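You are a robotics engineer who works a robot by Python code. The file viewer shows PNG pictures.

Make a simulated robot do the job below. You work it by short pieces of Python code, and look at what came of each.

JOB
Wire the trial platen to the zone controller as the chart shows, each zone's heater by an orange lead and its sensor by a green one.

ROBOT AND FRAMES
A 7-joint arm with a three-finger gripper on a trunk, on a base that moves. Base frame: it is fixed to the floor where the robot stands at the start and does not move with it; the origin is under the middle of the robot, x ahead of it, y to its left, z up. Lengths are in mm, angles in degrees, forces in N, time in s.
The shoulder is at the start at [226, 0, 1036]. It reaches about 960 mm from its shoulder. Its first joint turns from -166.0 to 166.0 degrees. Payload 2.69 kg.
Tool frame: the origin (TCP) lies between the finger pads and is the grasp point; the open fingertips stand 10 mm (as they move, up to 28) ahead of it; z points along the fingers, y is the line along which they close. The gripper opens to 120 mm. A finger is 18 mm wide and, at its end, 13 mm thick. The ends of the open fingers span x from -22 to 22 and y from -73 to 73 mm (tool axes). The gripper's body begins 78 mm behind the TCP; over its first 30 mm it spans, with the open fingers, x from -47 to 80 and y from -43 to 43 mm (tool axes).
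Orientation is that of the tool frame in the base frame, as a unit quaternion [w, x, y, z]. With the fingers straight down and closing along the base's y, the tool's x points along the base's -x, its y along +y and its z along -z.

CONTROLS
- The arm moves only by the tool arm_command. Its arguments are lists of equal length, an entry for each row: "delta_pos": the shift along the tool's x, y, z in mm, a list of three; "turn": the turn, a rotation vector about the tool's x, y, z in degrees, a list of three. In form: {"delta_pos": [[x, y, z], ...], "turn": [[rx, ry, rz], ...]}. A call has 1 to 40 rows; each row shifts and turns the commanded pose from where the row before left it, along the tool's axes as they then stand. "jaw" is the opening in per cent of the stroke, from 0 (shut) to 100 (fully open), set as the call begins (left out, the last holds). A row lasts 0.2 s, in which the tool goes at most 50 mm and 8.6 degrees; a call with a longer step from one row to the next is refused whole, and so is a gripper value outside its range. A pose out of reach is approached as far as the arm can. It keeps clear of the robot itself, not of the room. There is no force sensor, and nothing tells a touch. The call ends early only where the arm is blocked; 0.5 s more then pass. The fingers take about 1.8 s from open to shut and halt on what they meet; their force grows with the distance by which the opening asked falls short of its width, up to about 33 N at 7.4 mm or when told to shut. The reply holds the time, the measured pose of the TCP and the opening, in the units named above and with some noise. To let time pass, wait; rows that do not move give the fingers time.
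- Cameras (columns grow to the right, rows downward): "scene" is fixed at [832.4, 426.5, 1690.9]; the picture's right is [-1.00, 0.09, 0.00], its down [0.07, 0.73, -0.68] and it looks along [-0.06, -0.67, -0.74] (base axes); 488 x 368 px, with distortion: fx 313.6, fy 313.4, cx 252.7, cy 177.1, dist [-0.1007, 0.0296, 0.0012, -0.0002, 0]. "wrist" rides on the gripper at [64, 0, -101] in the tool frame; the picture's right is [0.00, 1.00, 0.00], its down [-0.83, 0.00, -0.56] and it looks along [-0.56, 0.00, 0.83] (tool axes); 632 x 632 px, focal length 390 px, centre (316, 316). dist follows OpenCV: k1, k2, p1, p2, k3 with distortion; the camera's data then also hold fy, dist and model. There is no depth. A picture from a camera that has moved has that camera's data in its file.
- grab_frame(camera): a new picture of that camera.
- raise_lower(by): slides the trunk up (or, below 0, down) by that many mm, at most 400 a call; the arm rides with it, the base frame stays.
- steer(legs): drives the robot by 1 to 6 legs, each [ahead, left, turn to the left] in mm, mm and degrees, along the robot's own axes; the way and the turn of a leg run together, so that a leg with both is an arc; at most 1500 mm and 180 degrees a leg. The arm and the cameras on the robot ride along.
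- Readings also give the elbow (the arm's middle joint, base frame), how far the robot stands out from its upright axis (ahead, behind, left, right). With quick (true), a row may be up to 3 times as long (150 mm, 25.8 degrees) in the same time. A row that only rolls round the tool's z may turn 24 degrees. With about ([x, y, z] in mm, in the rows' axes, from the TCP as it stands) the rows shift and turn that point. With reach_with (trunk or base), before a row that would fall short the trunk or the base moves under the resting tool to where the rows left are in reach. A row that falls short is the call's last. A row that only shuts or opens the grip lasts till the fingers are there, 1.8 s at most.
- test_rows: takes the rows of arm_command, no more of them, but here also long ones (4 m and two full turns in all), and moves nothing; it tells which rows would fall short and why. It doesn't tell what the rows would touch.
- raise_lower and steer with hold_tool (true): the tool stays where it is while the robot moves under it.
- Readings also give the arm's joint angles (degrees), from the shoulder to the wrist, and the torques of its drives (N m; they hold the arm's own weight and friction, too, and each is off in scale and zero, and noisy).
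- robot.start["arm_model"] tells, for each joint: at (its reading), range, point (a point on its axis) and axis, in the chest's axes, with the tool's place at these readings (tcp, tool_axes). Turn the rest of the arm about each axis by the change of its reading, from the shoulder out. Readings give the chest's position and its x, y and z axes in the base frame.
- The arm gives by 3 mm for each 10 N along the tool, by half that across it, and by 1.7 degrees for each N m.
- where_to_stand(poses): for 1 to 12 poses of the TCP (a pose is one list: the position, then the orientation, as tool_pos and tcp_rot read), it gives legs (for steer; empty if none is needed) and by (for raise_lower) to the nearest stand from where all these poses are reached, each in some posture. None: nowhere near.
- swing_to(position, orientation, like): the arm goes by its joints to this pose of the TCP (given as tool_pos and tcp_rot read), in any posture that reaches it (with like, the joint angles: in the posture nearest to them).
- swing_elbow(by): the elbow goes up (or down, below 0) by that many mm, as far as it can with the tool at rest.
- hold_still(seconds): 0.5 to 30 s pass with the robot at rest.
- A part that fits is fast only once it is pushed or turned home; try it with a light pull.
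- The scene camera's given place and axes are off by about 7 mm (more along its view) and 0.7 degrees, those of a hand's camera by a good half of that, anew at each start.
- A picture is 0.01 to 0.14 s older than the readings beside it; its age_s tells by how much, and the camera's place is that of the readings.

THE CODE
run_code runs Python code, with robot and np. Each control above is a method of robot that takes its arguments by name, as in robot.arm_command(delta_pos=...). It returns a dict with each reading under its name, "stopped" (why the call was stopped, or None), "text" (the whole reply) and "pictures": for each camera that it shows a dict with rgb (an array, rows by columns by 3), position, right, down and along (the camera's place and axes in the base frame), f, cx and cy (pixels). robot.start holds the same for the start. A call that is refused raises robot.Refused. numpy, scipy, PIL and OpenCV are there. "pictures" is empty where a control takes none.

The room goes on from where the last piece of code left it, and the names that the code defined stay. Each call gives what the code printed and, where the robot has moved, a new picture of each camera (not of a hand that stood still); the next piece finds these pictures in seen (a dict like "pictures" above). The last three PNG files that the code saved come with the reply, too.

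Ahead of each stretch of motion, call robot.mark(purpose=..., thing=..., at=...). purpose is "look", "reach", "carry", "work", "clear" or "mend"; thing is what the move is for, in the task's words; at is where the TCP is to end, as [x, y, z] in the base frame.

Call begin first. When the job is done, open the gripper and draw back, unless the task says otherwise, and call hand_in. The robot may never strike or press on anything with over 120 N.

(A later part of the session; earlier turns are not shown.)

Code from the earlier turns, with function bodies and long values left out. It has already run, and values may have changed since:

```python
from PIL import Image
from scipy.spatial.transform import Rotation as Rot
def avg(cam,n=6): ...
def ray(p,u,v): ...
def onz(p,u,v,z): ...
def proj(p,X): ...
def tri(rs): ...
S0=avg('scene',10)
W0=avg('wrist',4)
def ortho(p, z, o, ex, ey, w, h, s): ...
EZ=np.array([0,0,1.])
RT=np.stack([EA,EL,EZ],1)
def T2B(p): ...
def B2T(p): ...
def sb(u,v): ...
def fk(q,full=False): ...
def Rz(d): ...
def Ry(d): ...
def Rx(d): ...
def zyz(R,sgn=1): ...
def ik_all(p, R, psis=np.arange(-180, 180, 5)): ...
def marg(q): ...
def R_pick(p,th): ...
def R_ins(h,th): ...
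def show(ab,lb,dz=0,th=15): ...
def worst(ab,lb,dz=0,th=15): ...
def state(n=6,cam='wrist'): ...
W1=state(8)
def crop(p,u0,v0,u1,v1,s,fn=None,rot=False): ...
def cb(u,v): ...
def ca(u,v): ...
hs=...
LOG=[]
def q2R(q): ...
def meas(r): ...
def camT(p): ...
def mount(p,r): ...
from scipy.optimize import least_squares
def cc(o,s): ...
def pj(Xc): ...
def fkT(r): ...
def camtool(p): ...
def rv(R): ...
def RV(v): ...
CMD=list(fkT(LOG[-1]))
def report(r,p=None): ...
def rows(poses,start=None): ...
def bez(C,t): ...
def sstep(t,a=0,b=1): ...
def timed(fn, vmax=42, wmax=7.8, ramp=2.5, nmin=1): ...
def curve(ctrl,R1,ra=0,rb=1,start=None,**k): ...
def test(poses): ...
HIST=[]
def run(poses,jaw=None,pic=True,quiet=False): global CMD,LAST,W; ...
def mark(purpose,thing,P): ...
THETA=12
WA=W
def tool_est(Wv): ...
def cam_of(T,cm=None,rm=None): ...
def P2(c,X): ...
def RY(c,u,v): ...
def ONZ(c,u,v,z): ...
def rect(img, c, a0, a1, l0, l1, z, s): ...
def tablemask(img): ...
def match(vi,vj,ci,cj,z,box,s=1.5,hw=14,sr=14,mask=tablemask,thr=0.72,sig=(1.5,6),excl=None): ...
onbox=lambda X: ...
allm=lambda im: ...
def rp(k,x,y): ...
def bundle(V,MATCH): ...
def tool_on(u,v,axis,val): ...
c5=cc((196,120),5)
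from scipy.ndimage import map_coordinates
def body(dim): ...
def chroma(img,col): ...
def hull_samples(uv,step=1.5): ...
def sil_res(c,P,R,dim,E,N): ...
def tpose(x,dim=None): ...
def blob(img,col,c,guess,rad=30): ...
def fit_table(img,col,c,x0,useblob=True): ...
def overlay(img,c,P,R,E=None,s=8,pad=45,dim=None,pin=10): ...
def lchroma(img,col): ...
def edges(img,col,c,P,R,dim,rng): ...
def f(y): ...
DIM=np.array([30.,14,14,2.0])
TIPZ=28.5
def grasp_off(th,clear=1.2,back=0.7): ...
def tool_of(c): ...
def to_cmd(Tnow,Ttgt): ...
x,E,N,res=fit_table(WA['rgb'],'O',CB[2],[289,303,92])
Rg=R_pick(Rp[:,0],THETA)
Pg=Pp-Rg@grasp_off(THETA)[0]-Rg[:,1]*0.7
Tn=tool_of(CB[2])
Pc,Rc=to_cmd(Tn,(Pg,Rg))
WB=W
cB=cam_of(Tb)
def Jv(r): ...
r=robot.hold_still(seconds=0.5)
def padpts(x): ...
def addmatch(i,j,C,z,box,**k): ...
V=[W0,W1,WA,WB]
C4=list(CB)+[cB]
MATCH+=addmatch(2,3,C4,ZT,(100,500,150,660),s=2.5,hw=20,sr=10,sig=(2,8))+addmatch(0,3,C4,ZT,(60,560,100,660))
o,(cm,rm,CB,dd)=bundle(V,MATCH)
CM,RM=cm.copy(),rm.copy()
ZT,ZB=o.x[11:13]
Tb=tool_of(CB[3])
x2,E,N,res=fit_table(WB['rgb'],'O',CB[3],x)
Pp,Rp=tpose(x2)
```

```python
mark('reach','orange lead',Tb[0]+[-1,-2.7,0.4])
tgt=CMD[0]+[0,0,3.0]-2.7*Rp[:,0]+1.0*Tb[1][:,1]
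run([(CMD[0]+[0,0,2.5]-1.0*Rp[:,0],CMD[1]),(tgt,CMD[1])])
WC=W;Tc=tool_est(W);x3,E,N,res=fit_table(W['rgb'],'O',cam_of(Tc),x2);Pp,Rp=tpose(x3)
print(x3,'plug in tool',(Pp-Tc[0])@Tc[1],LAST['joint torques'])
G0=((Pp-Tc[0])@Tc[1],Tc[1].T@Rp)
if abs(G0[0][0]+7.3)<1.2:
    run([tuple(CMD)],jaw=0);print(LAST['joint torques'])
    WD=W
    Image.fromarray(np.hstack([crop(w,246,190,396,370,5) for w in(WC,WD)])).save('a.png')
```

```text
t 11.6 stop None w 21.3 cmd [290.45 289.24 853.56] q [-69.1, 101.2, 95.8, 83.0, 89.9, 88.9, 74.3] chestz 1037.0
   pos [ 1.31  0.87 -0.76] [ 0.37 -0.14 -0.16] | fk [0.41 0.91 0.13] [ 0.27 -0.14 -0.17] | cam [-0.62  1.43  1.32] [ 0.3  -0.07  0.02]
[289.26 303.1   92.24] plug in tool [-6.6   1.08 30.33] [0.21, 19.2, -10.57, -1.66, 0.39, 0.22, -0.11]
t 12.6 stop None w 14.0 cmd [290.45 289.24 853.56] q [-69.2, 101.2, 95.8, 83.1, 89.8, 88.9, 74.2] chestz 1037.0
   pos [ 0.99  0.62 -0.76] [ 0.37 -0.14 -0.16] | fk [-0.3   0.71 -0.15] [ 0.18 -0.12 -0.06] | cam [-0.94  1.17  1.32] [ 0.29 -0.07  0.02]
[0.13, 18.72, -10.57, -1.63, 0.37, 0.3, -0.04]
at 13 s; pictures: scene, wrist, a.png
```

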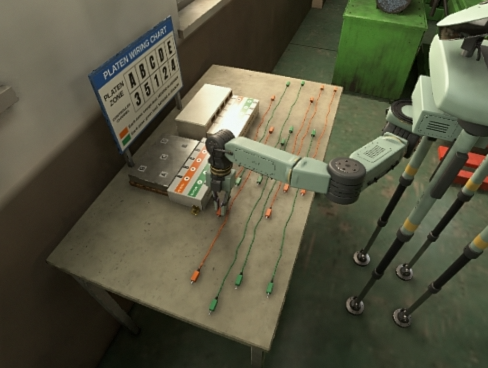

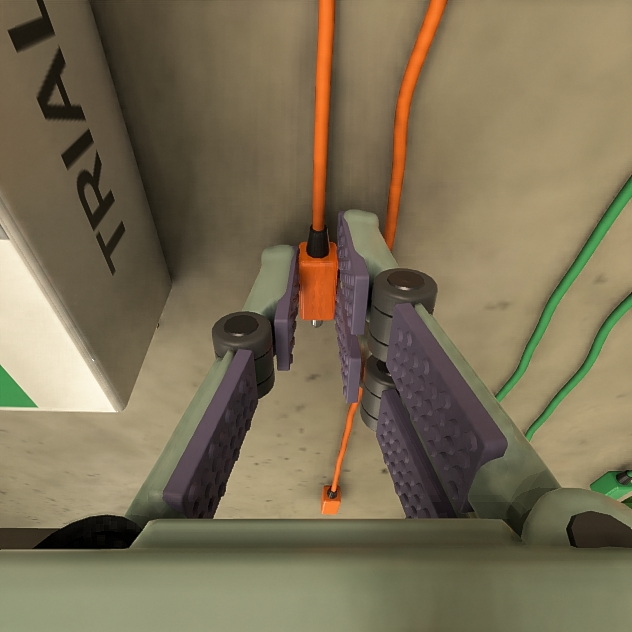

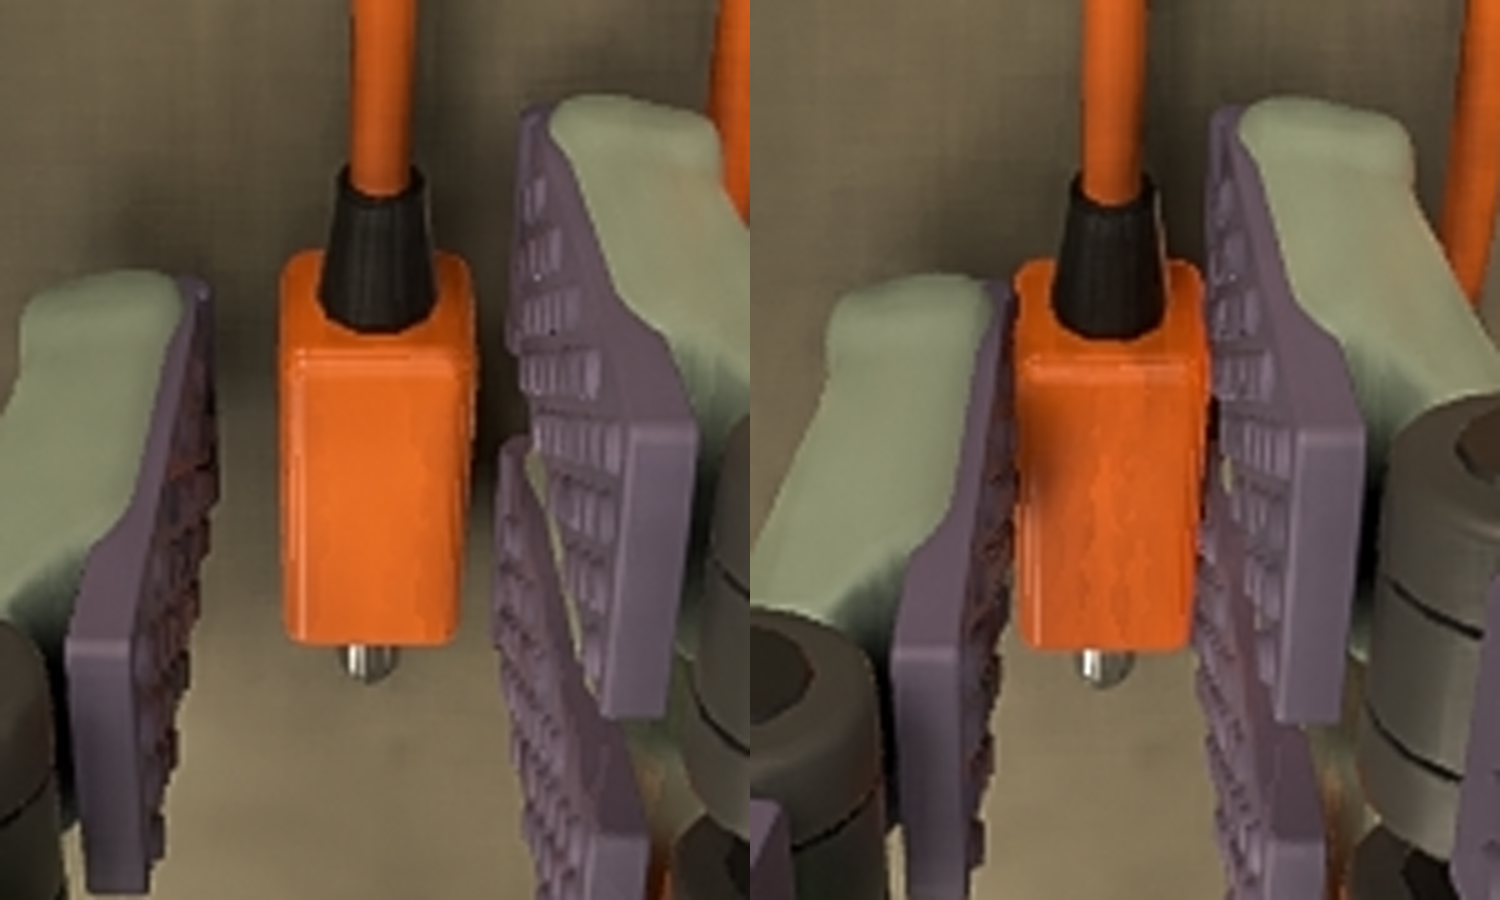

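```python
TIPZ=28.3
def tool_est(Wv):
    r=Wv['r'];L=[meas(r),fkT(r),camtool(Wv)];w=np.array([.17,.66,.17])
    return sum(a*l[0] for a,l in zip(w,L)),Rot.from_matrix([l[1] for l in L]).mean([.3,.45,.25]).as_matrix()
def fit_hand(img,col,G,sp=(1.5,1,0.6),sr=(2,1.5,2)):
    c=(CM,RM);x=np.zeros(6);Gx=lambda x:(G[0]+G[1]@x[:3],G[1]@RV(x[3:]))
    for rng in (6,3,2,2):
        E,N=edges(img,col,c,*Gx(x),DIM,rng)
        o=least_squares(lambda x:np.r_[(sil_res(c,*Gx(x),DIM,E,N)+.05)/.6,x[:3]/sp*.7,x[3:]/sr*.7],x,loss='soft_l1',f_scale=max(.7,rng/3));x=o.x
    return Gx(x),x,E,o.fun[:-6].std()*.6
def sayG(G,pin): print('  plug',G[0],'pitch %.2f yaw %.2f roll %.2f'%(np.degrees(np.arctan2(G[1][2,0],-G[1][0,0])),np.degrees(np.arcsin(G[1][1,0])),np.degrees(np.arcsin(G[1][1,2]))),'tip',G[0]+G[1][:,0]*(15+pin))
for w in (WB,WC,WD):
    G,dx,E,s=fit_hand(w['rgb'],'O',(np.array([-7,.5,29.3]),G0[1]),sp=(3,3,3));sayG(G,10);print(dx,s,len(E))
Image.fromarray(overlay(WD['rgb'],(CM,RM),*G,E,s=8,pad=60)).save('a.png')
def ring(img,c,X,rad=9.6,s=5,hw=15):
    # centre of the white ring near X, by its outer edge in the rectified panel
    im=rect(img,c,X[0]-hw,X[0]+hw,X[1]-hw,X[1]+hw,X[2],s).astype(np.float32);b=im[...,2];ce=np.array([hw*s,hw*s],float);r=rad*s
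    an=np.radians(np.arange(0,360,4));D=np.stack([np.cos(an),np.sin(an)],1)
    for rng in (3.5,1.5,1.):
        t=np.arange(-rng*s-2,rng*s+2.1,.5);Q=ce+D[:,None]*(r+t)[None,:,None]
        pr=map_coordinates(b,[Q[...,1],Q[...,0]],order=1,mode='nearest');g=pr[:,:-8]-pr[:,8:];tt=t[4:-4]
        j=g.argmax(1);gm=g.max(1);inner=pr[np.arange(len(j)),j];ok=(gm>12)&(inner>.72*np.percentile(inner,85))&(j>0)&(j<len(tt)-1)
        if ok.sum()<20: return None
        w=np.clip(g-.6*gm[:,None],0,None)*(abs(tt[None]-tt[j][:,None])<.8*s);rr=r+(w@tt)/(w.sum(1)+1e-9);Pt=(ce+D*rr[:,None])[ok]
        o=least_squares(lambda x:np.r_[np.linalg.norm(Pt-x[:2],axis=1)-x[2],(x[2]-rad*s)*1.5],np.r_[ce,r],loss='cauchy',f_scale=.15*s*rng);ce=o.x[:2];r=o.x[2]
    good=(abs(o.fun[:-1])<.25*s).sum()
    return np.array([X[0]+hw-ce[1]/s,X[1]+hw-ce[0]/s,X[2]]),r/s,good
SK={}
for n,uv in hs.items():
    k=ring(W1['rgb'],CB[1],ONZ(CB[1],*ca(*uv),ZB));print(n,k)
    if k: SK[n]=k[0]
```

```text
plug [-4.66  1.72 28.47] pitch 12.15 yaw -0.12 roll -0.21 tip [-29.1    1.66  33.74]
[-2.46  1.22  0.31  0.17 -0.04 -0.12] 0.10178181532054853 132
  plug [-6.52  1.11 30.24] pitch 11.85 yaw 0.09 roll -0.55 tip [-30.99   1.15  35.37]
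[-0.27  0.61 -1.02  0.51 -0.35  0.1 ] 0.10019238305840261 130
  plug [-7.02 -0.16 30.12] pitch 11.94 yaw -0.70 roll 1.32 tip [-31.47  -0.47  35.29]
[ 0.19 -0.66 -0.8  -1.36 -0.25 -0.71] 0.2129814432200063 129
oA (array([437.3 , 242.41, 878.68]), np.float64(9.167157810179958), np.int64(61))
oB (array([437.52, 194.21, 878.68]), np.float64(9.235482394017946), np.int64(62))
oC (array([437.54, 146.2 , 878.68]), np.float64(9.122142462728165), np.int64(66))
oD (array([437.71,  98.12, 878.68]), np.float64(9.212913126702151), np.int64(55))
oE (array([437.85,  50.25, 878.68]), np.float64(9.174061004207823), np.int64(59))
o1 (array([438.08, -77.59, 878.68]), np.float64(9.266013904170634), np.int64(60))
o2 (array([ 438.19, -125.85,  878.68]), np.float64(9.338143632575107), np.int64(58))
o3 (array([ 438.17, -173.83,  878.68]), np.float64(9.289143614492337), np.int64(51))
o4 (array([ 438.32, -221.9 ,  878.68]), np.float64(9.464381539741904), np.int64(58))
o5 (array([ 438.58, -269.31,  878.68]), np.float64(9.625528313670369), np.int64(19))
gA (array([387.53, 242.41, 878.68]), np.float64(9.289761661633971), np.int64(72))
gB (array([387.6 , 194.16, 878.68]), np.float64(9.279466786003088), np.int64(71))
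gC (array([387.65, 146.08, 878.68]), np.float64(9.315932510681144), np.int64(72))
gD (array([387.83,  98.1 , 878.68]), np.float64(9.329384287158438), np.int64(65))
gE (array([387.88,  50.14, 878.68]), np.float64(9.323137157041371), np.int64(65))
g1 (array([388.04, -77.64, 878.68]), np.float64(9.332442866529377), np.int64(67))
g2 (array([ 388.25, -125.92,  878.68]), np.float64(9.357743245371584), np.int64(62))
g3 (array([ 388.38, -173.96,  878.68]), np.float64(9.432534518995038), np.int64(60))
at 13 s; pictures: a.png
```

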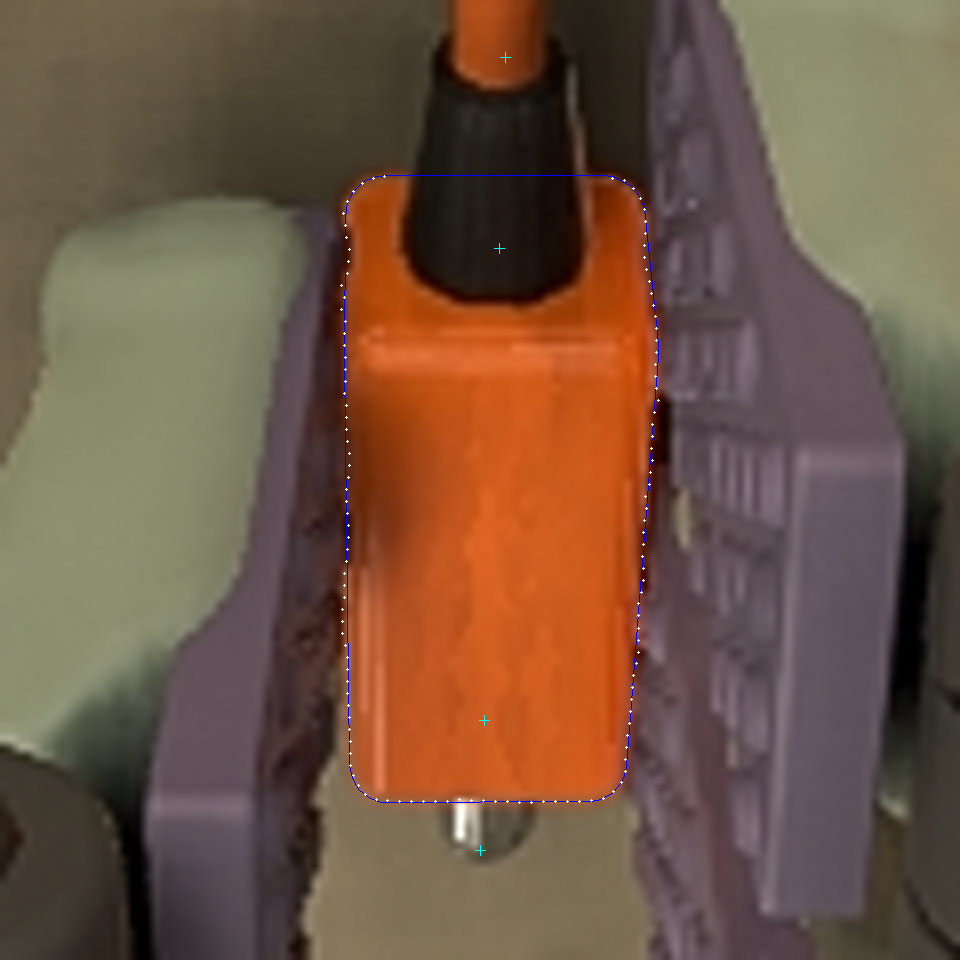

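```python
SOCK={}
for row,a0 in(('o',437.9),('g',387.95)):
    for i in range(5):
        for nm,l0 in(('ABCDE'[i],242.25),('12345'[i],-77.8)):
            l=l0-48.02*i;SOCK[row+nm]=np.array([a0-0.0021*l,l,ZB])
print('housing top',[B2T(tri([ray(S0,*sb(808,752)),ray(W1,*ca(848,133))])[0])])
PIN={'O':10.,'G':14.}
DONE={}
def hmap(X):
    a,l=X[:,0],X[:,1];h=np.where((a>-5)&(a<745)&(abs(l)<665),ZT,0.)
    h=np.where((a>347)&(a<690)&(((l>22)&(l<312))|((l<-10)&(l>-300))),ZB,h)
    h=np.where((a>474)&(a<690)&(l<-10)&(l>-300),ZB+45,h);h=np.where(a>680,1300,h)
    for n in DONE:
        s=SOCK[n];h=np.where((abs(a-s[0])<9)&(abs(l-s[1])<9),ZB+42,h)
    return h
def gridbox(x,y,z,d=8): return np.stack(np.meshgrid(*[np.linspace(a,b,int((b-a)/d)+2) for a,b in(x,y,z)]),-1).reshape(-1,3)
HAND=np.vstack([gridbox((-22,22),(-22,22),(-15,28)),gridbox((-23,23),(-33,33),(-78,-15)),gridbox((-47,80),(-43,43),(-135,-78),10),gridbox((-50,50),(-50,50),(-285,-135),14)])
PLUGP=np.vstack([gridbox((-15,15),(-7,7),(-7,7),7),[[25,0,0],[29,0,0]]])
def clear(poses,G=None):
    out=[]
    for P,R in poses:
        X=P+HAND@R.T;c=(X[:,2]-hmap(X)).min()
        if G is not None:
            X=P+(G[0]+PLUGP@G[1].T)@R.T;c=min(c,(X[:,2]-hmap(X)).min())
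        out.append(int(c))
    return out
RPD=np.array([[0,0,-1.],[0,-1,0],[-1,0,0]])
def ins_pose(G,col,S,h,yaw=0):
    R=R_ins(Rz(yaw)@[1,0,0],12);p=R@G[1][:,0];ax=np.cross(p,-EZ);R=Rot.from_rotvec(ax/np.linalg.norm(ax)*np.arcsin(np.linalg.norm(ax))).as_matrix()@R
    return S+[0,0,h]-R@(G[0]+G[1][:,0]*(15+PIN[col])),R
def sim(poses):
    # joint margins with the best elbow on the left
    C=B2T(LAST['chest position']);out=[]
    for P,R in poses[::2]:
        sol=[(marg(q),ps) for ps,q,e in ik_all(P-C,R,np.arange(30,130,10)) if q[1]>0];out.append(tuple(int(v) for v in max(sol)) if sol else None)
    return out
Pi,Ri=ins_pose(G,'O',SOCK['oE'],25)
path=curve([CMD[0]+[0,0,130],Pi+[-50,20,90],Pi],Ri,.06,.92,vmax=40,wmax=8.2)
print(len(path),clear(path,G),sim(path),test(path))
```

```text
housing top [array([478.19, -12.48, 915.95])]
19 [7, 30, 60, 76, 86, 60, 68, 72, 65, 61, 60, 59, 61, 61, 61, 58, 44, 27, 21] [(23, 80), (19, 80), (23, 90), (29, 100), (34, 110), (38, 120), (30, 120), (24, 120), (22, 120), (25, 120)] would fall short: row 18, 19 (row 18: joint 5 at its end (1 is at the shoulder); short by 6.0 mm and 0.0 degrees; another posture of the arm reaches the last pose; with reach_with the robot looks for a place from which the rows are in reach)
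at 13 s; pictures: scene, wrist
```

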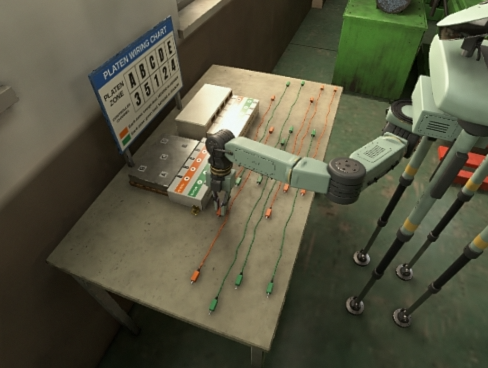

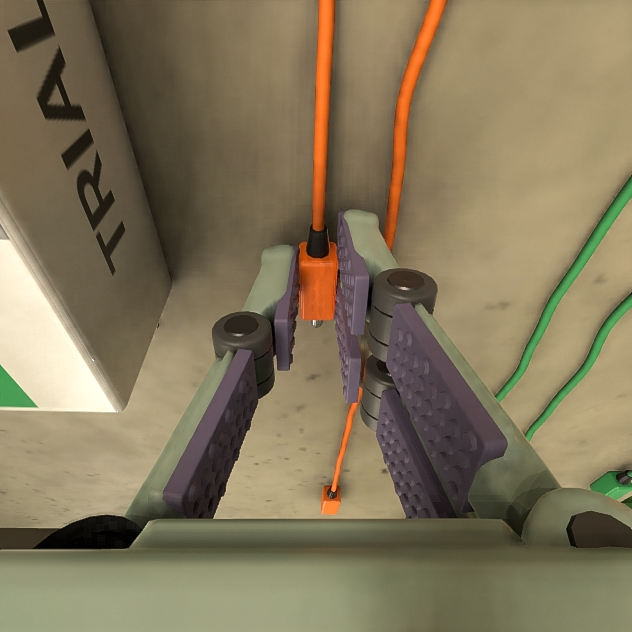

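```python
def qfor(P,R,psi,s6=-1):
    C=B2T(LAST['chest position']);return [q for ps,q,e in ik_all(P-C,R,[psi]) if q[1]>0 and q[5]*s6>0][0]
def fkq(q):
    p,R=fk(q);return p+B2T(LAST['chest position']),R
Pl=CMD[0]+[0,-10,110]
qa=qfor(Pl,CMD[1],77,1)
Ps,Rs=ins_pose(G,'O',SOCK['oE'],70);Ps=Ps+[-15,0,0]
for psi in (60,70,80,90): print(psi,qfor(Ps,Rs,psi),qfor(Pi,Ri,psi),qfor(Pi,Ri,psi,1))
qb=qfor(Ps,Rs,75);pp=[fkq(qa+(qb-qa)*u) for u in np.linspace(0,1,13)]
print(qa,qb);print(np.array([p[0] for p in pp]),clear(pp,G))
```

```text
60 [-70.36 116.15 105.26 124.48  -5.96 -46.31  64.07] [-65.88 112.19 111.65 121.16   0.95 -48.02  60.56] [ -65.88  112.19  111.65  121.16 -179.05   48.02 -119.44]
70 [-72.43 107.51  99.82 124.48  -9.52 -47.51  76.08] [-68.82 103.95 105.82 121.16  -1.97 -48.1   72.28] [ -68.82  103.95  105.82  121.16  178.03   48.1  -107.72]
80 [-73.59  98.74  94.89 124.48 -12.59 -49.21  87.71] [-70.83  95.47 100.56 121.16  -4.8  -48.62  83.92] [-70.83  95.47 100.56 121.16 175.2   48.62 -96.08]
90 [-73.98  89.9   90.19 124.48 -15.08 -51.34  98.88] [-72.06  86.84  95.61 121.16  -7.41 -49.55  95.38] [-72.06  86.84  95.61 121.16 172.59  49.55 -84.62]
[-67.93 109.86  90.1   78.92  82.06  96.51  77.08] [-73.11 103.13  97.31 124.48 -11.12 -48.3   81.95]
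[[ 290.45  279.23  963.55]
 [ 322.03  221.22  945.06]
 [ 346.76  159.98  938.77]
 [ 365.35  101.08  944.21]
 [ 379.25   49.49  959.35]
 [ 390.14    9.    980.77]
 [ 399.42  -18.09 1004.18]
 [ 407.78  -31.15 1024.95]
 [ 414.91  -31.05 1038.86]
 [ 419.49  -19.9  1042.72]
 [ 419.36   -0.58 1034.86]
 [ 411.93   23.76 1015.48]
 [ 394.74   50.17  986.65]] [109, 41, 17, 21, 37, 74, 84, 107, 122, 125, 118, 110, 65]
at 13 s; pictures: none, as the robot has not moved
```

```python
def R2q(R):
    q=Rot.from_matrix(R).as_quat();return [float(q[3]),float(q[0]),float(q[1]),float(q[2])]
def swing(P,R,like):
    global CMD,LAST,W
    r=robot.swing_to(position=T2B(P).round(2).tolist(),orientation=R2q(RT@R),like=[float(v) for v in like]);LAST=r;CMD=[np.array(P,float),R]
    W=state(3);W.pop('rs');W['r']={k:v for k,v in r.items() if k!='pictures'};W['cmd']=list(CMD);HIST.append((W['r'],list(CMD),W));report(r,W);return r
mark('carry','orange lead',Pi)
run(curve([CMD[0]+[0,0,70],CMD[0]+[0,-15,135]],CMD[1],ramp=2),pic=False)
if not LAST['stopped']:
    swing(Ps,Rs,qb);print(LAST['text'])
    G1,dx,E,s=fit_hand(W['rgb'],'O',G);sayG(G1,10);print(dx,s,len(E))
    WE=W
```

```text
t 14.2 stop None w 14.0 cmd [290.45 274.24 988.56] q [-67.6, 111.2, 88.0, 77.9, 81.5, 98.9, 77.5] chestz 1037.0
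   pos [-0.42  0.14  0.34] [ 0.37 -0.14 -0.16] | fk [-0.71  0.17  0.65] [ 0.23 -0.16 -0.15]
Traceback (most recent call last):
  File "code27", line 11, in <module>
    swing(Ps,Rs,qb);print(LAST['text'])
    ~~~~~^^^^^^^^^^
  File "code27", line 6, in swing
    r=robot.swing_to(position=T2B(P).round(2).tolist(),orientation=R2q(RT@R),like=[float(v) for v in like]);LAST=r;CMD=[np.array(P,float),R]
Refused: it found no way there; nothing moved
at 14 s; pictures: scene, wrist
```

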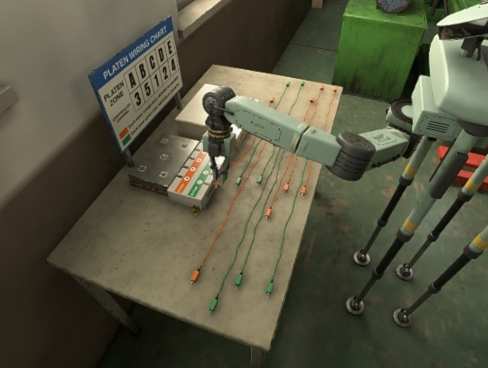

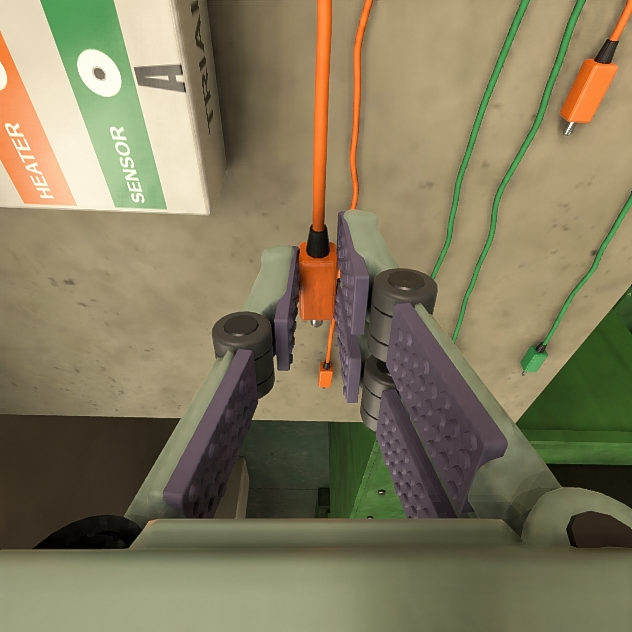

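```python
WL=state(3);WL['r']={k:v for k,v in LAST.items() if k!='pictures'}
G1,dx,E,s=fit_hand(WL['rgb'],'O',G);sayG(G1,10)
qn=np.array(LAST['joint angles'])
def jpath(qa,qb,Pend=None,Rend=None,**k):
    Pa,Ra=fkq(qa);Pb,Rb=fkq(qb);d0=CMD[0]-Pa;w0=rv(CMD[1]@Ra.T);d1=0*d0 if Pend is None else Pend-Pb;w1=0*w0 if Rend is None else rv(Rend@Rb.T)
    def fn(u):
        P,R=fkq(qa+(qb-qa)*u);return P+d0*(1-u)+d1*u,RV(w0*(1-u)+w1*u)@R
    return fn
for psi in (65,75,85):
    qb=qfor(Ps,Rs,psi);fn=jpath(qn,qb,Ps,Rs);pp=timed(fn,wmax=8.2)+[(Pi,Ri)]
    print(psi,len(pp),clear(pp,G),test(pp))
```

```text
plug [-7.88 -0.22 31.75] pitch 10.03 yaw -0.52 roll 0.68 tip [-32.5   -0.44  36.1 ]
65 22 [131, 122, 65, 44, 39, 40, 45, 54, 63, 77, 87, 98, 107, 113, 115, 112, 114, 107, 80, 69, 65, 21] every row is in reach
75 22 [131, 121, 63, 41, 36, 38, 45, 55, 82, 83, 98, 112, 123, 131, 132, 126, 120, 120, 84, 70, 65, 21] every row is in reach
85 23 [131, 120, 61, 40, 33, 35, 41, 52, 65, 85, 98, 116, 131, 139, 140, 139, 132, 123, 125, 88, 71, 65, 21] every row is in reach
at 14 s; pictures: scene, wrist
```

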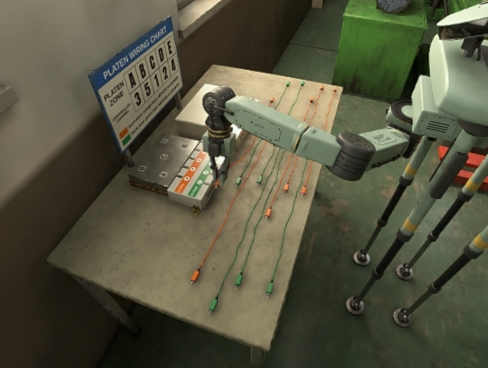

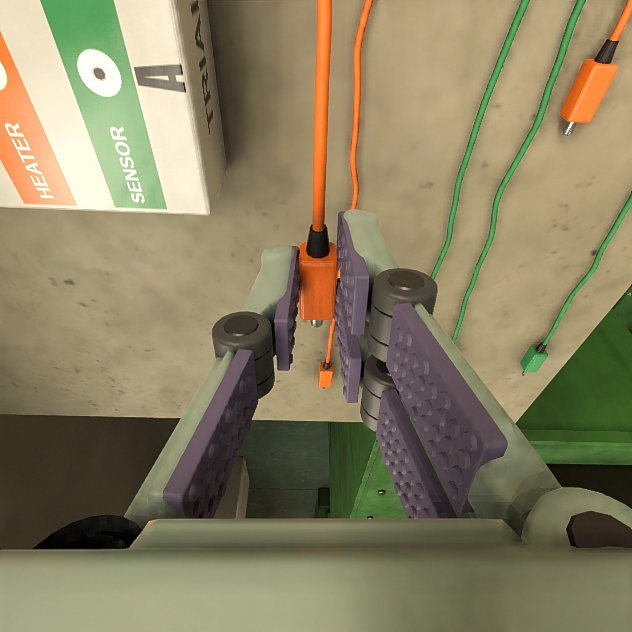

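```python
qb=qfor(Pi+[0,0,45],Ri,75);f0=jpath(qn,qb,Pi+[0,0,45],Ri)
def fn(u):
    P,R=f0(sstep(u,-.6,1)*0+min(1,u/.9) if u<.8 else (.8/.9+(1-.8/.9)*(1-(1-(u-.8)/.2)**2)));return P-np.array([0,0,45])*sstep(u,.72,1.0),R
pp=timed(fn,wmax=8.2,ramp=2.2);print(len(pp),clear(pp,G))
tt=test(pp+[(np.array([315,-410,950.]),R_pick([0,-1,0],12)),(np.array([40,-590,860.]),R_pick([0,-1,0],12))]);print(tt)
if tt.startswith('every'):
    mark('carry','orange lead',Pi);run(pp);WE=W
    Image.fromarray(np.hstack([crop(w,276,210,366,345,6) for w in(WD,WL,WE)])).save('a.png')
```

```text
21 [130, 119, 63, 39, 37, 39, 47, 57, 88, 86, 100, 114, 125, 132, 131, 126, 114, 93, 56, 29, 20]
every row is in reach
STOPPED t: 19.7
tool_pos: [896.1, -526.9, 1017.9]
tcp_rot: [0.189, 0.689, -0.273, 0.644]
gripper_width: 14.0
joint angles: [-63.2, 54.7, 63.3, 117.2, 148.3, 47.3, -20.8]
joint torques: [-0.28, 14.23, -9.07, 4.56, 0.48, -1.67, -0.01]
elbow: [540.1, -134.5, 839.9]
joints allow a turn about the tool's z of: [240.0, -190.0]
trunk travel left (down, up): [-613.0, 0.0]
robot x, y, heading: [81.9, -203.0, -24.5]
stands out: [909.0, 306.0, 335.0, 306.0]
chest position: [193.9, -256.7, 1036.8]
chest axes: [[0.9094, -0.4159, -0.0002], [0.4159, 0.9094, 0.0], [0.0002, -0.0001, 1.0]]
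stopped in row 20: the arm was blocked; the commanded pose is now the measured one
t 19.7 stop stopped in row 20: the arm was blocked; the commanded pose is now the measured one w 14.0 cmd [409.77  50.17 941.78] q [-63.2, 54.7, 63.3, 117.2, 148.3, 47.3, -20.8] chestz 1036.8
   pos [ 16.4  -34.97  76.12] [  5.14  -6.93 -14.21] | fk [ 16.67 -33.6   76.99] [  5.2   -6.97 -14.14] | cam [ 16.21 -34.47  78.32] [  4.79  -6.97 -14.12]
at 20 s; pictures: scene, wrist, a.png
```

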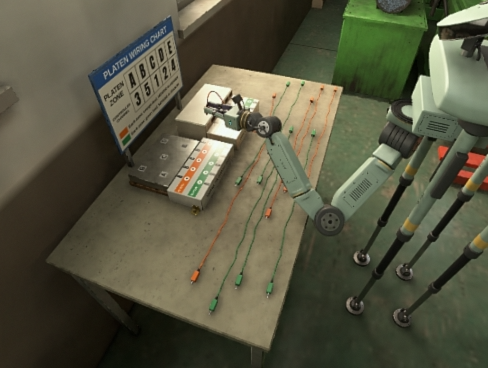

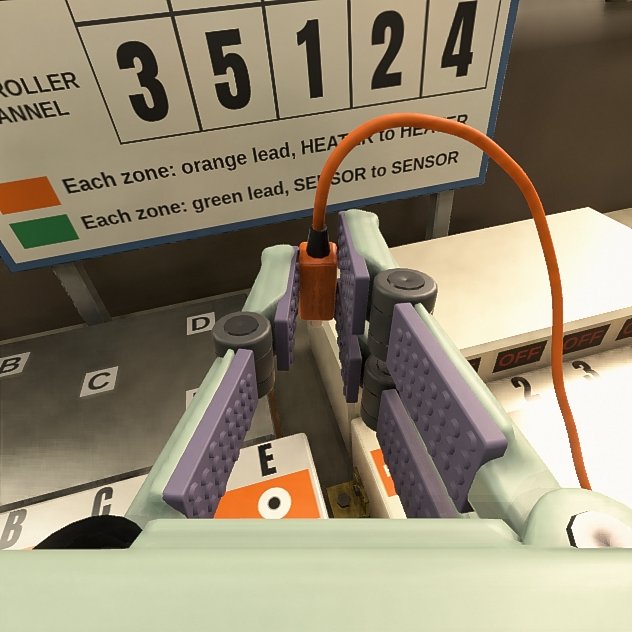

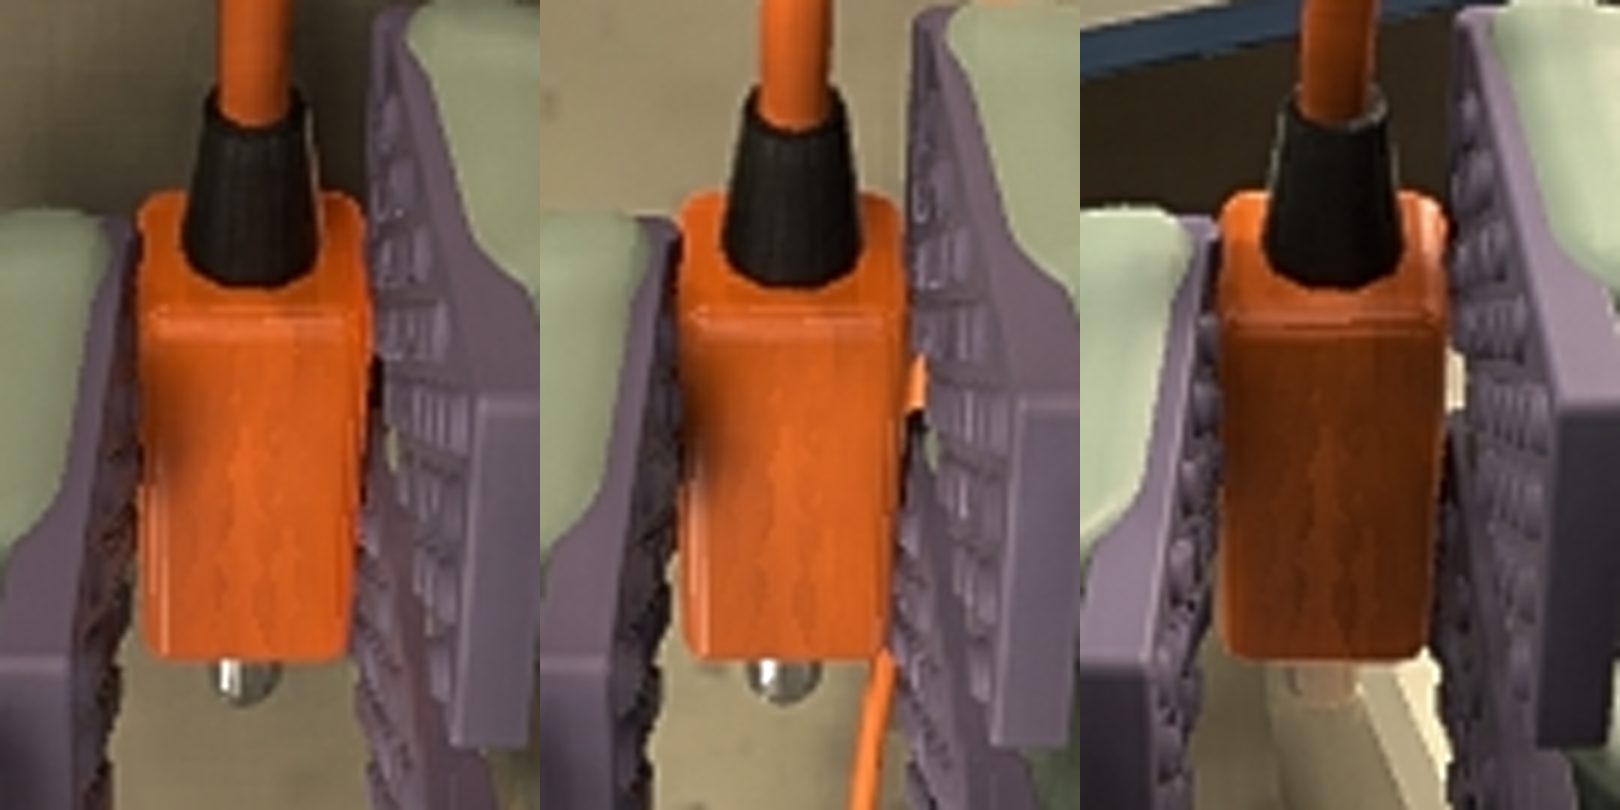

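```python
def resync():
    global CMD
    P,R=tool_est(W);CMD=[P,R]
resync();print(CMD[0],B2T(LAST['elbow']))
qn=np.array(LAST['joint angles'])
def elb(q): return fk(q,True)[2][3]+B2T(LAST['chest position'])
for dP,yaw,psi in (([0,0,100],0,75),([-20,0,130],0,75),([-20,-40,130],-20,80),([0,0,100],-25,75)):
    Pt=Pi+dP;Rt=Rz(yaw)@Ri;qb=qfor(Pt,Rt,psi);us=np.linspace(0,1,9);pp=[fkq(qn+(qb-qn)*u) for u in us]
    print(qb);print(np.array([np.r_[p[0],elb(qn+(qb-qn)*u)] for p,u in zip(pp,us)]).round(),clear(pp,G))
S2=state(4,'scene');crop(S2,170,60,370,320,5,'a.png')
```

```text
[ 426.32   16.19 1018.85] [-60.5  224.64 839.9 ]
[-72.69 106.68  90.83 121.03 -21.75 -46.18  87.93]
[[ 426.   18. 1019.  -60.  226.  842.]
 [ 399.  -58. 1048.  -56.  246.  876.]
 [ 364. -108. 1082.  -55.  264.  911.]
 [ 340. -131. 1117.  -56.  277.  948.]
 [ 337. -129. 1145.  -59.  287.  986.]
 [ 356. -108. 1156.  -64.  294. 1025.]
 [ 386.  -69. 1143.  -71.  296. 1064.]
 [ 410.  -15. 1102.  -79.  294. 1102.]
 [ 410.   50. 1042.  -89.  289. 1140.]] [101, 132, 170, 194, 199, 205, 205, 167, 120]
[-76.01 108.75  86.09 123.77 -27.44 -46.67  90.64]
[[ 426.   18. 1019.  -60.  226.  842.]
 [ 396.  -55. 1056.  -58.  248.  877.]
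 [ 358. -102. 1096.  -59.  267.  915.]
 [ 331. -122. 1137.  -62.  282.  954.]
 [ 325. -119. 1171.  -68.  293.  994.]
 [ 341.  -98. 1186.  -76.  300. 1035.]
 [ 370.  -61. 1175.  -86.  302. 1076.]
 [ 392.  -10. 1134.  -97.  299. 1116.]
 [ 390.   50. 1072. -108.  291. 1155.]] [101, 139, 185, 207, 216, 226, 230, 222, 150]
[-78.03 104.27  85.01 119.38 -39.38 -23.18 111.03]
[[ 426.   18. 1019.  -60.  226.  842.]
 [ 398.  -47. 1040.  -60.  248.  874.]
 [ 364.  -91. 1069.  -63.  267.  908.]
 [ 337. -112. 1102.  -68.  282.  944.]
 [ 327. -112. 1133.  -75.  294.  981.]
 [ 337.  -97. 1152.  -84.  302. 1018.]
 [ 360.  -69. 1149.  -94.  307. 1055.]
 [ 383.  -32. 1121. -106.  307. 1092.]
 [ 390.   10. 1072. -118.  303. 1129.]] [101, 123, 154, 191, 212, 221, 232, 208, 165]
[-78.74 106.1   92.98 111.2  -45.8   -6.73 119.97]
[[ 426.   18. 1019.  -60.  226.  842.]
 [ 403.  -44. 1020.  -60.  248.  875.]
 [ 373.  -85. 1030.  -63.  267.  910.]
 [ 349. -105. 1049.  -68.  283.  947.]
 [ 342. -104. 1071.  -76.  295.  984.]
 [ 352.  -86. 1086.  -86.  303. 1022.]
 [ 374.  -52. 1088.  -97.  307. 1060.]
 [ 398.   -5. 1073. -109.  307. 1098.]
 [ 410.   50. 1042. -123.  303. 1135.]] [101, 101, 112, 132, 156, 174, 162, 151, 120]
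at 20 s; pictures: a.png
```

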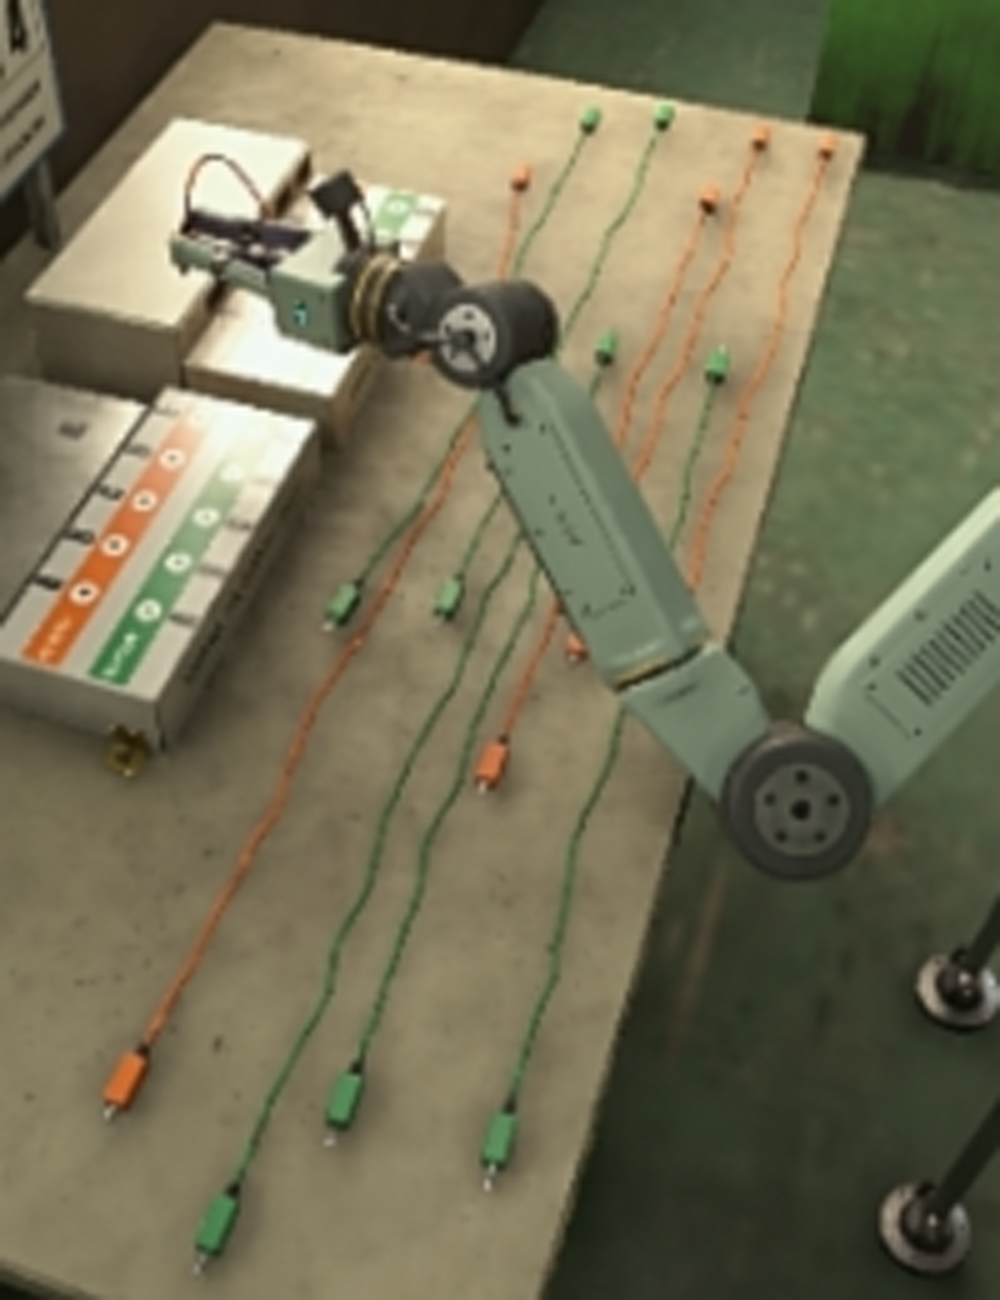

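```python
for dP,yaw,psi in (([0,0,100],-10,75),([0,0,100],-20,75),([-20,-40,130],-20,80)):
    Pt=Pi+dP;Rt=Rz(yaw)@Ri;qb=qfor(Pt,Rt,psi)
    mark('mend','orange lead',Pt)
    try:
        swing(Pt,Rt,qb);print(LAST['text']);break
    except robot.Refused as e: print(dP,yaw,psi,qb,e)
```

```text
[0, 0, 100] -10 75 [-76.5  106.54  91.42 118.49 -22.27 -30.15  91.87] it found no way there; nothing moved
t 24.3 stop None w 14.3 cmd [ 409.77   50.17 1041.78] q [-78.6, 106.8, 92.5, 114.1, -28.0, -14.0, 100.2] chestz 1036.2
   pos [-0.19 -0.99 -0.18] [-0.05  0.04  0.06] | fk [ 0.89 -1.63  0.54] [-0.06  0.06  0.01] | cam [-0.39  0.31  1.24] [-0.25  0.22  0.17]
t: 24.3
tool_pos: [895.1, -489.1, 1041.6]
tcp_rot: [0.243, 0.721, -0.29, 0.581]
gripper_width: 14.3
joint angles: [-78.6, 106.8, 92.5, 114.1, -28.0, -14.0, 100.2]
joint torques: [-0.44, 13.29, -11.98, -2.36, 0.5, 0.61, -0.04]
elbow: [517.8, -42.0, 1137.0]
trunk travel left (down, up): [-613.0, 0.0]
robot x, y, heading: [81.9, -203.0, -24.5]
stands out: [894.0, 306.0, 407.0, 306.0]
chest position: [194.5, -258.5, 1036.2]
chest axes: [[0.9094, -0.4159, 0.0], [0.4159, 0.9094, 0.0], [0.0, 0.0, 1.0]]
at 24 s; pictures: scene, wrist
```

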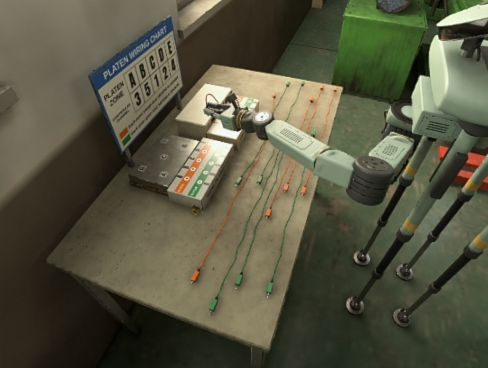

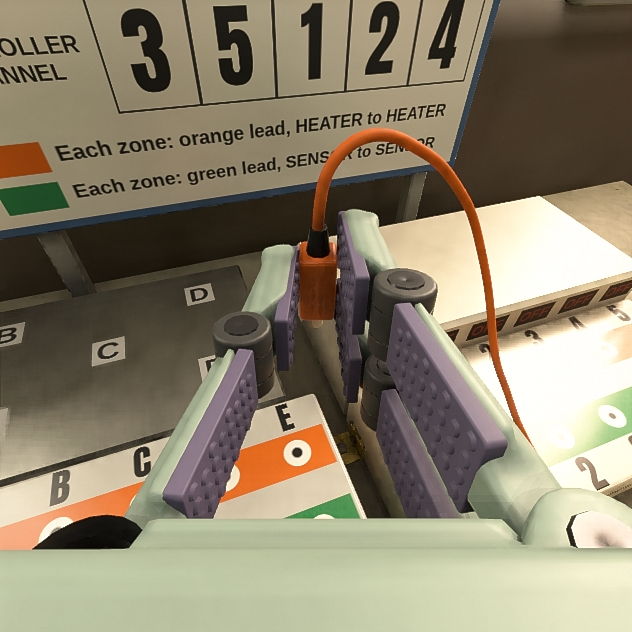

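```python
def track(q,poses,C=None,wts=np.ones(7),sub=3,start=None):
    q=np.array(q,float);C=B2T(LAST['chest position']) if C is None else C;out=[];Pa,Ra=start or CMD;Wi=np.diag(1/wts)
    for P,R in poses:
        w=rv(R@Ra.T)
        for k in range(1,sub+1):
            Pt=Pa+(P-Pa)*k/sub;Rt=RV(w*k/sub)@Ra
            for it in range(2):
                p,Rr,ps,ax=fk(q,True);J=np.vstack([np.cross(ax,p-ps).T/300,ax.T]);e=np.r_[(Pt-C-p)/300,np.radians(rv(Rt@Rr.T))]
                q+=np.degrees(Wi@J.T@np.linalg.solve(J@Wi@J.T+1e-4*np.eye(6),e))
        out.append(q.copy());Pa,Ra=P,R
    return np.array(out)
st=fkT(LOG[-1]);Rg0=R_pick([0,1,0],12);Pg0=np.array([286,287,921.])
print(track(LOG[-1]['joint angles'],curve([(st[0]+Pg0)/2+[0,0,60],Pg0],Rg0,start=st),start=st)[-1],HIST[0][0]['joint angles'])
for i in (0,3): print(track(HIST[i][0]['joint angles'],[tuple(HIST[i+1][1])],sub=10,start=HIST[i][1])[-1],HIST[i+1][0]['joint angles'])
WF=W
path=curve([Pi+[0,0,45],Pi],Ri,0,.8,vmax=30,ramp=2);qs=track(LAST['joint angles'],path);print(qs[-1],[int(elb(q)[2]) for q in qs],clear(path,G),test(path))
mark('carry','orange lead',Pi);run(path);WG=W;print(LAST['elbow'])
```

```text
[-70.12 106.07  91.12  82.51  85.67  93.53  78.1 ] [-70.2, 105.9, 91.1, 82.9, 85.9, 93.4, 77.7]
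[-69.19 100.82  95.75  82.59  89.98  88.98  74.7 ] [-69.0, 101.0, 95.9, 82.6, 90.0, 88.8, 74.6]
[-67.57 111.01  87.79  77.66  81.5   99.23  77.62] [-67.6, 111.2, 88.0, 77.9, 81.5, 98.9, 77.5]
[-72.37  87.11  95.63 121.4   -7.51 -49.43  95.25] [1130, 1099, 1066, 1038, 1020, 1014] [113, 93, 72, 49, 28, 21] every row is in reach
t 25.8 stop None w 14.3 cmd [409.77  50.17 941.78] q [-72.4, 86.4, 95.1, 121.2, -7.7, -49.5, 96.2] chestz 1035.8
   pos [ 0.75  1.52 -0.28] [ 0.03 -0.12 -0.14] | fk [1.28 0.38 0.79] [ 0.   -0.13  0.06] | cam [-0.36  0.98  2.39] [-0.14 -0.05  0.07]
[552.9, -58.8, 1008.2]
at 26 s; pictures: scene, wrist
```

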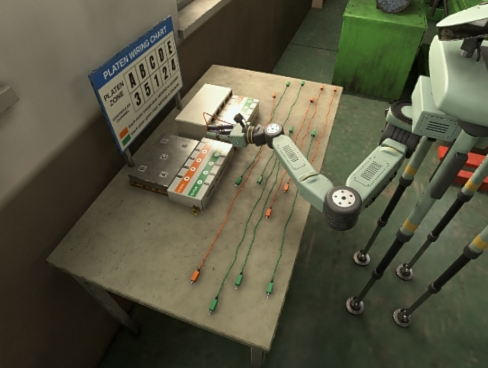

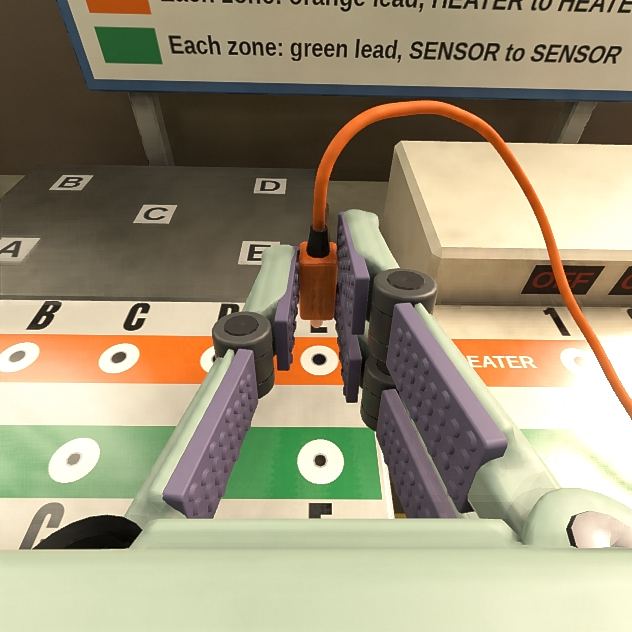

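```python
def locate(Wv,verbose=True,skip=()):
    T0=tool_est(Wv);T=T0
    for it in range(2):
        c=cam_of(T);ob=[]
        for n,S in SOCK.items():
            if n in DONE or n in skip: continue
            u,v=P2(c,S)[0]
            if (S-c[0])@c[1][:,2]<50 or not(0<u<632 and 5<v<515): continue
            k=ring(Wv['rgb'],c,S,rad=9.15)
            if k and k[2]>=48 and abs(k[1]-9.15)<.3 and np.linalg.norm(k[0]-S)<(3.5 if it==0 else 1.2): ob.append((n,P2(c,k[0])[0],k[2],k[1]))
        Tx=lambda x:(T0[0]+x[:3],RV(x[3:])@T0[1])
        f=lambda x:np.concatenate([x[:3]/.8,x[3:]/.1]+[(P2(cam_of(Tx(x)),SOCK[n])[0]-uv)/(.25 if g>75 else .5) for n,uv,g,r in ob])
        o=least_squares(f,np.zeros(6),loss='soft_l1',f_scale=2);T=Tx(o.x)
    if verbose: print('  locate',o.x,[(n,int(g),round(float(r),2)) for n,uv,g,r in ob],'res',(o.fun[6:]*.25).round(2))
    return T,ob
T,ob=locate(WG);locate(WF);locate(WE)
tip=T[0]+T[1]@(G[0]+G[1][:,0]*25);print('tip - socket',tip-SOCK['oE'],'axis',T[1]@G[1][:,0])
G1,dx,E,s=fit_hand(WG['rgb'],'O',G);sayG(G1,10)
Image.fromarray(np.hstack([overlay(WG['rgb'],(CM,RM),*G,E,s=8,pad=60),crop(WG,280,310,360,390,12)])).save('a.png')
crop(WG,280,420,360,500,10,'b.png')
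```

```text
locate [-2.64  1.55 -0.08  0.02  0.05  0.07] [('o1', 56, 9.22), ('oB', 70, 9.06), ('oC', 90, 9.1), ('oE', 85, 9.11), ('gC', 90, 9.09), ('gE', 90, 9.1)] res [-0.01 -0.03 -0.13  0.04 -0.01  0.1   0.13  0.08 -0.03 -0.02 -0.05 -0.09]
  locate [0. 0. 0. 0. 0. 0.] [] res []
  locate [-2.04  0.83 -0.61  0.02  0.05  0.01] [('oE', 79, 9.13)] res [-0.02  0.07]
tip - socket [-1.69  2.25 25.83] axis [ 0. -0. -1.]
  plug [-7.21 -0.11 30.57] pitch 11.91 yaw -0.51 roll -0.22 tip [-31.67  -0.33  35.73]
at 26 s; pictures: a.png, b.png
```

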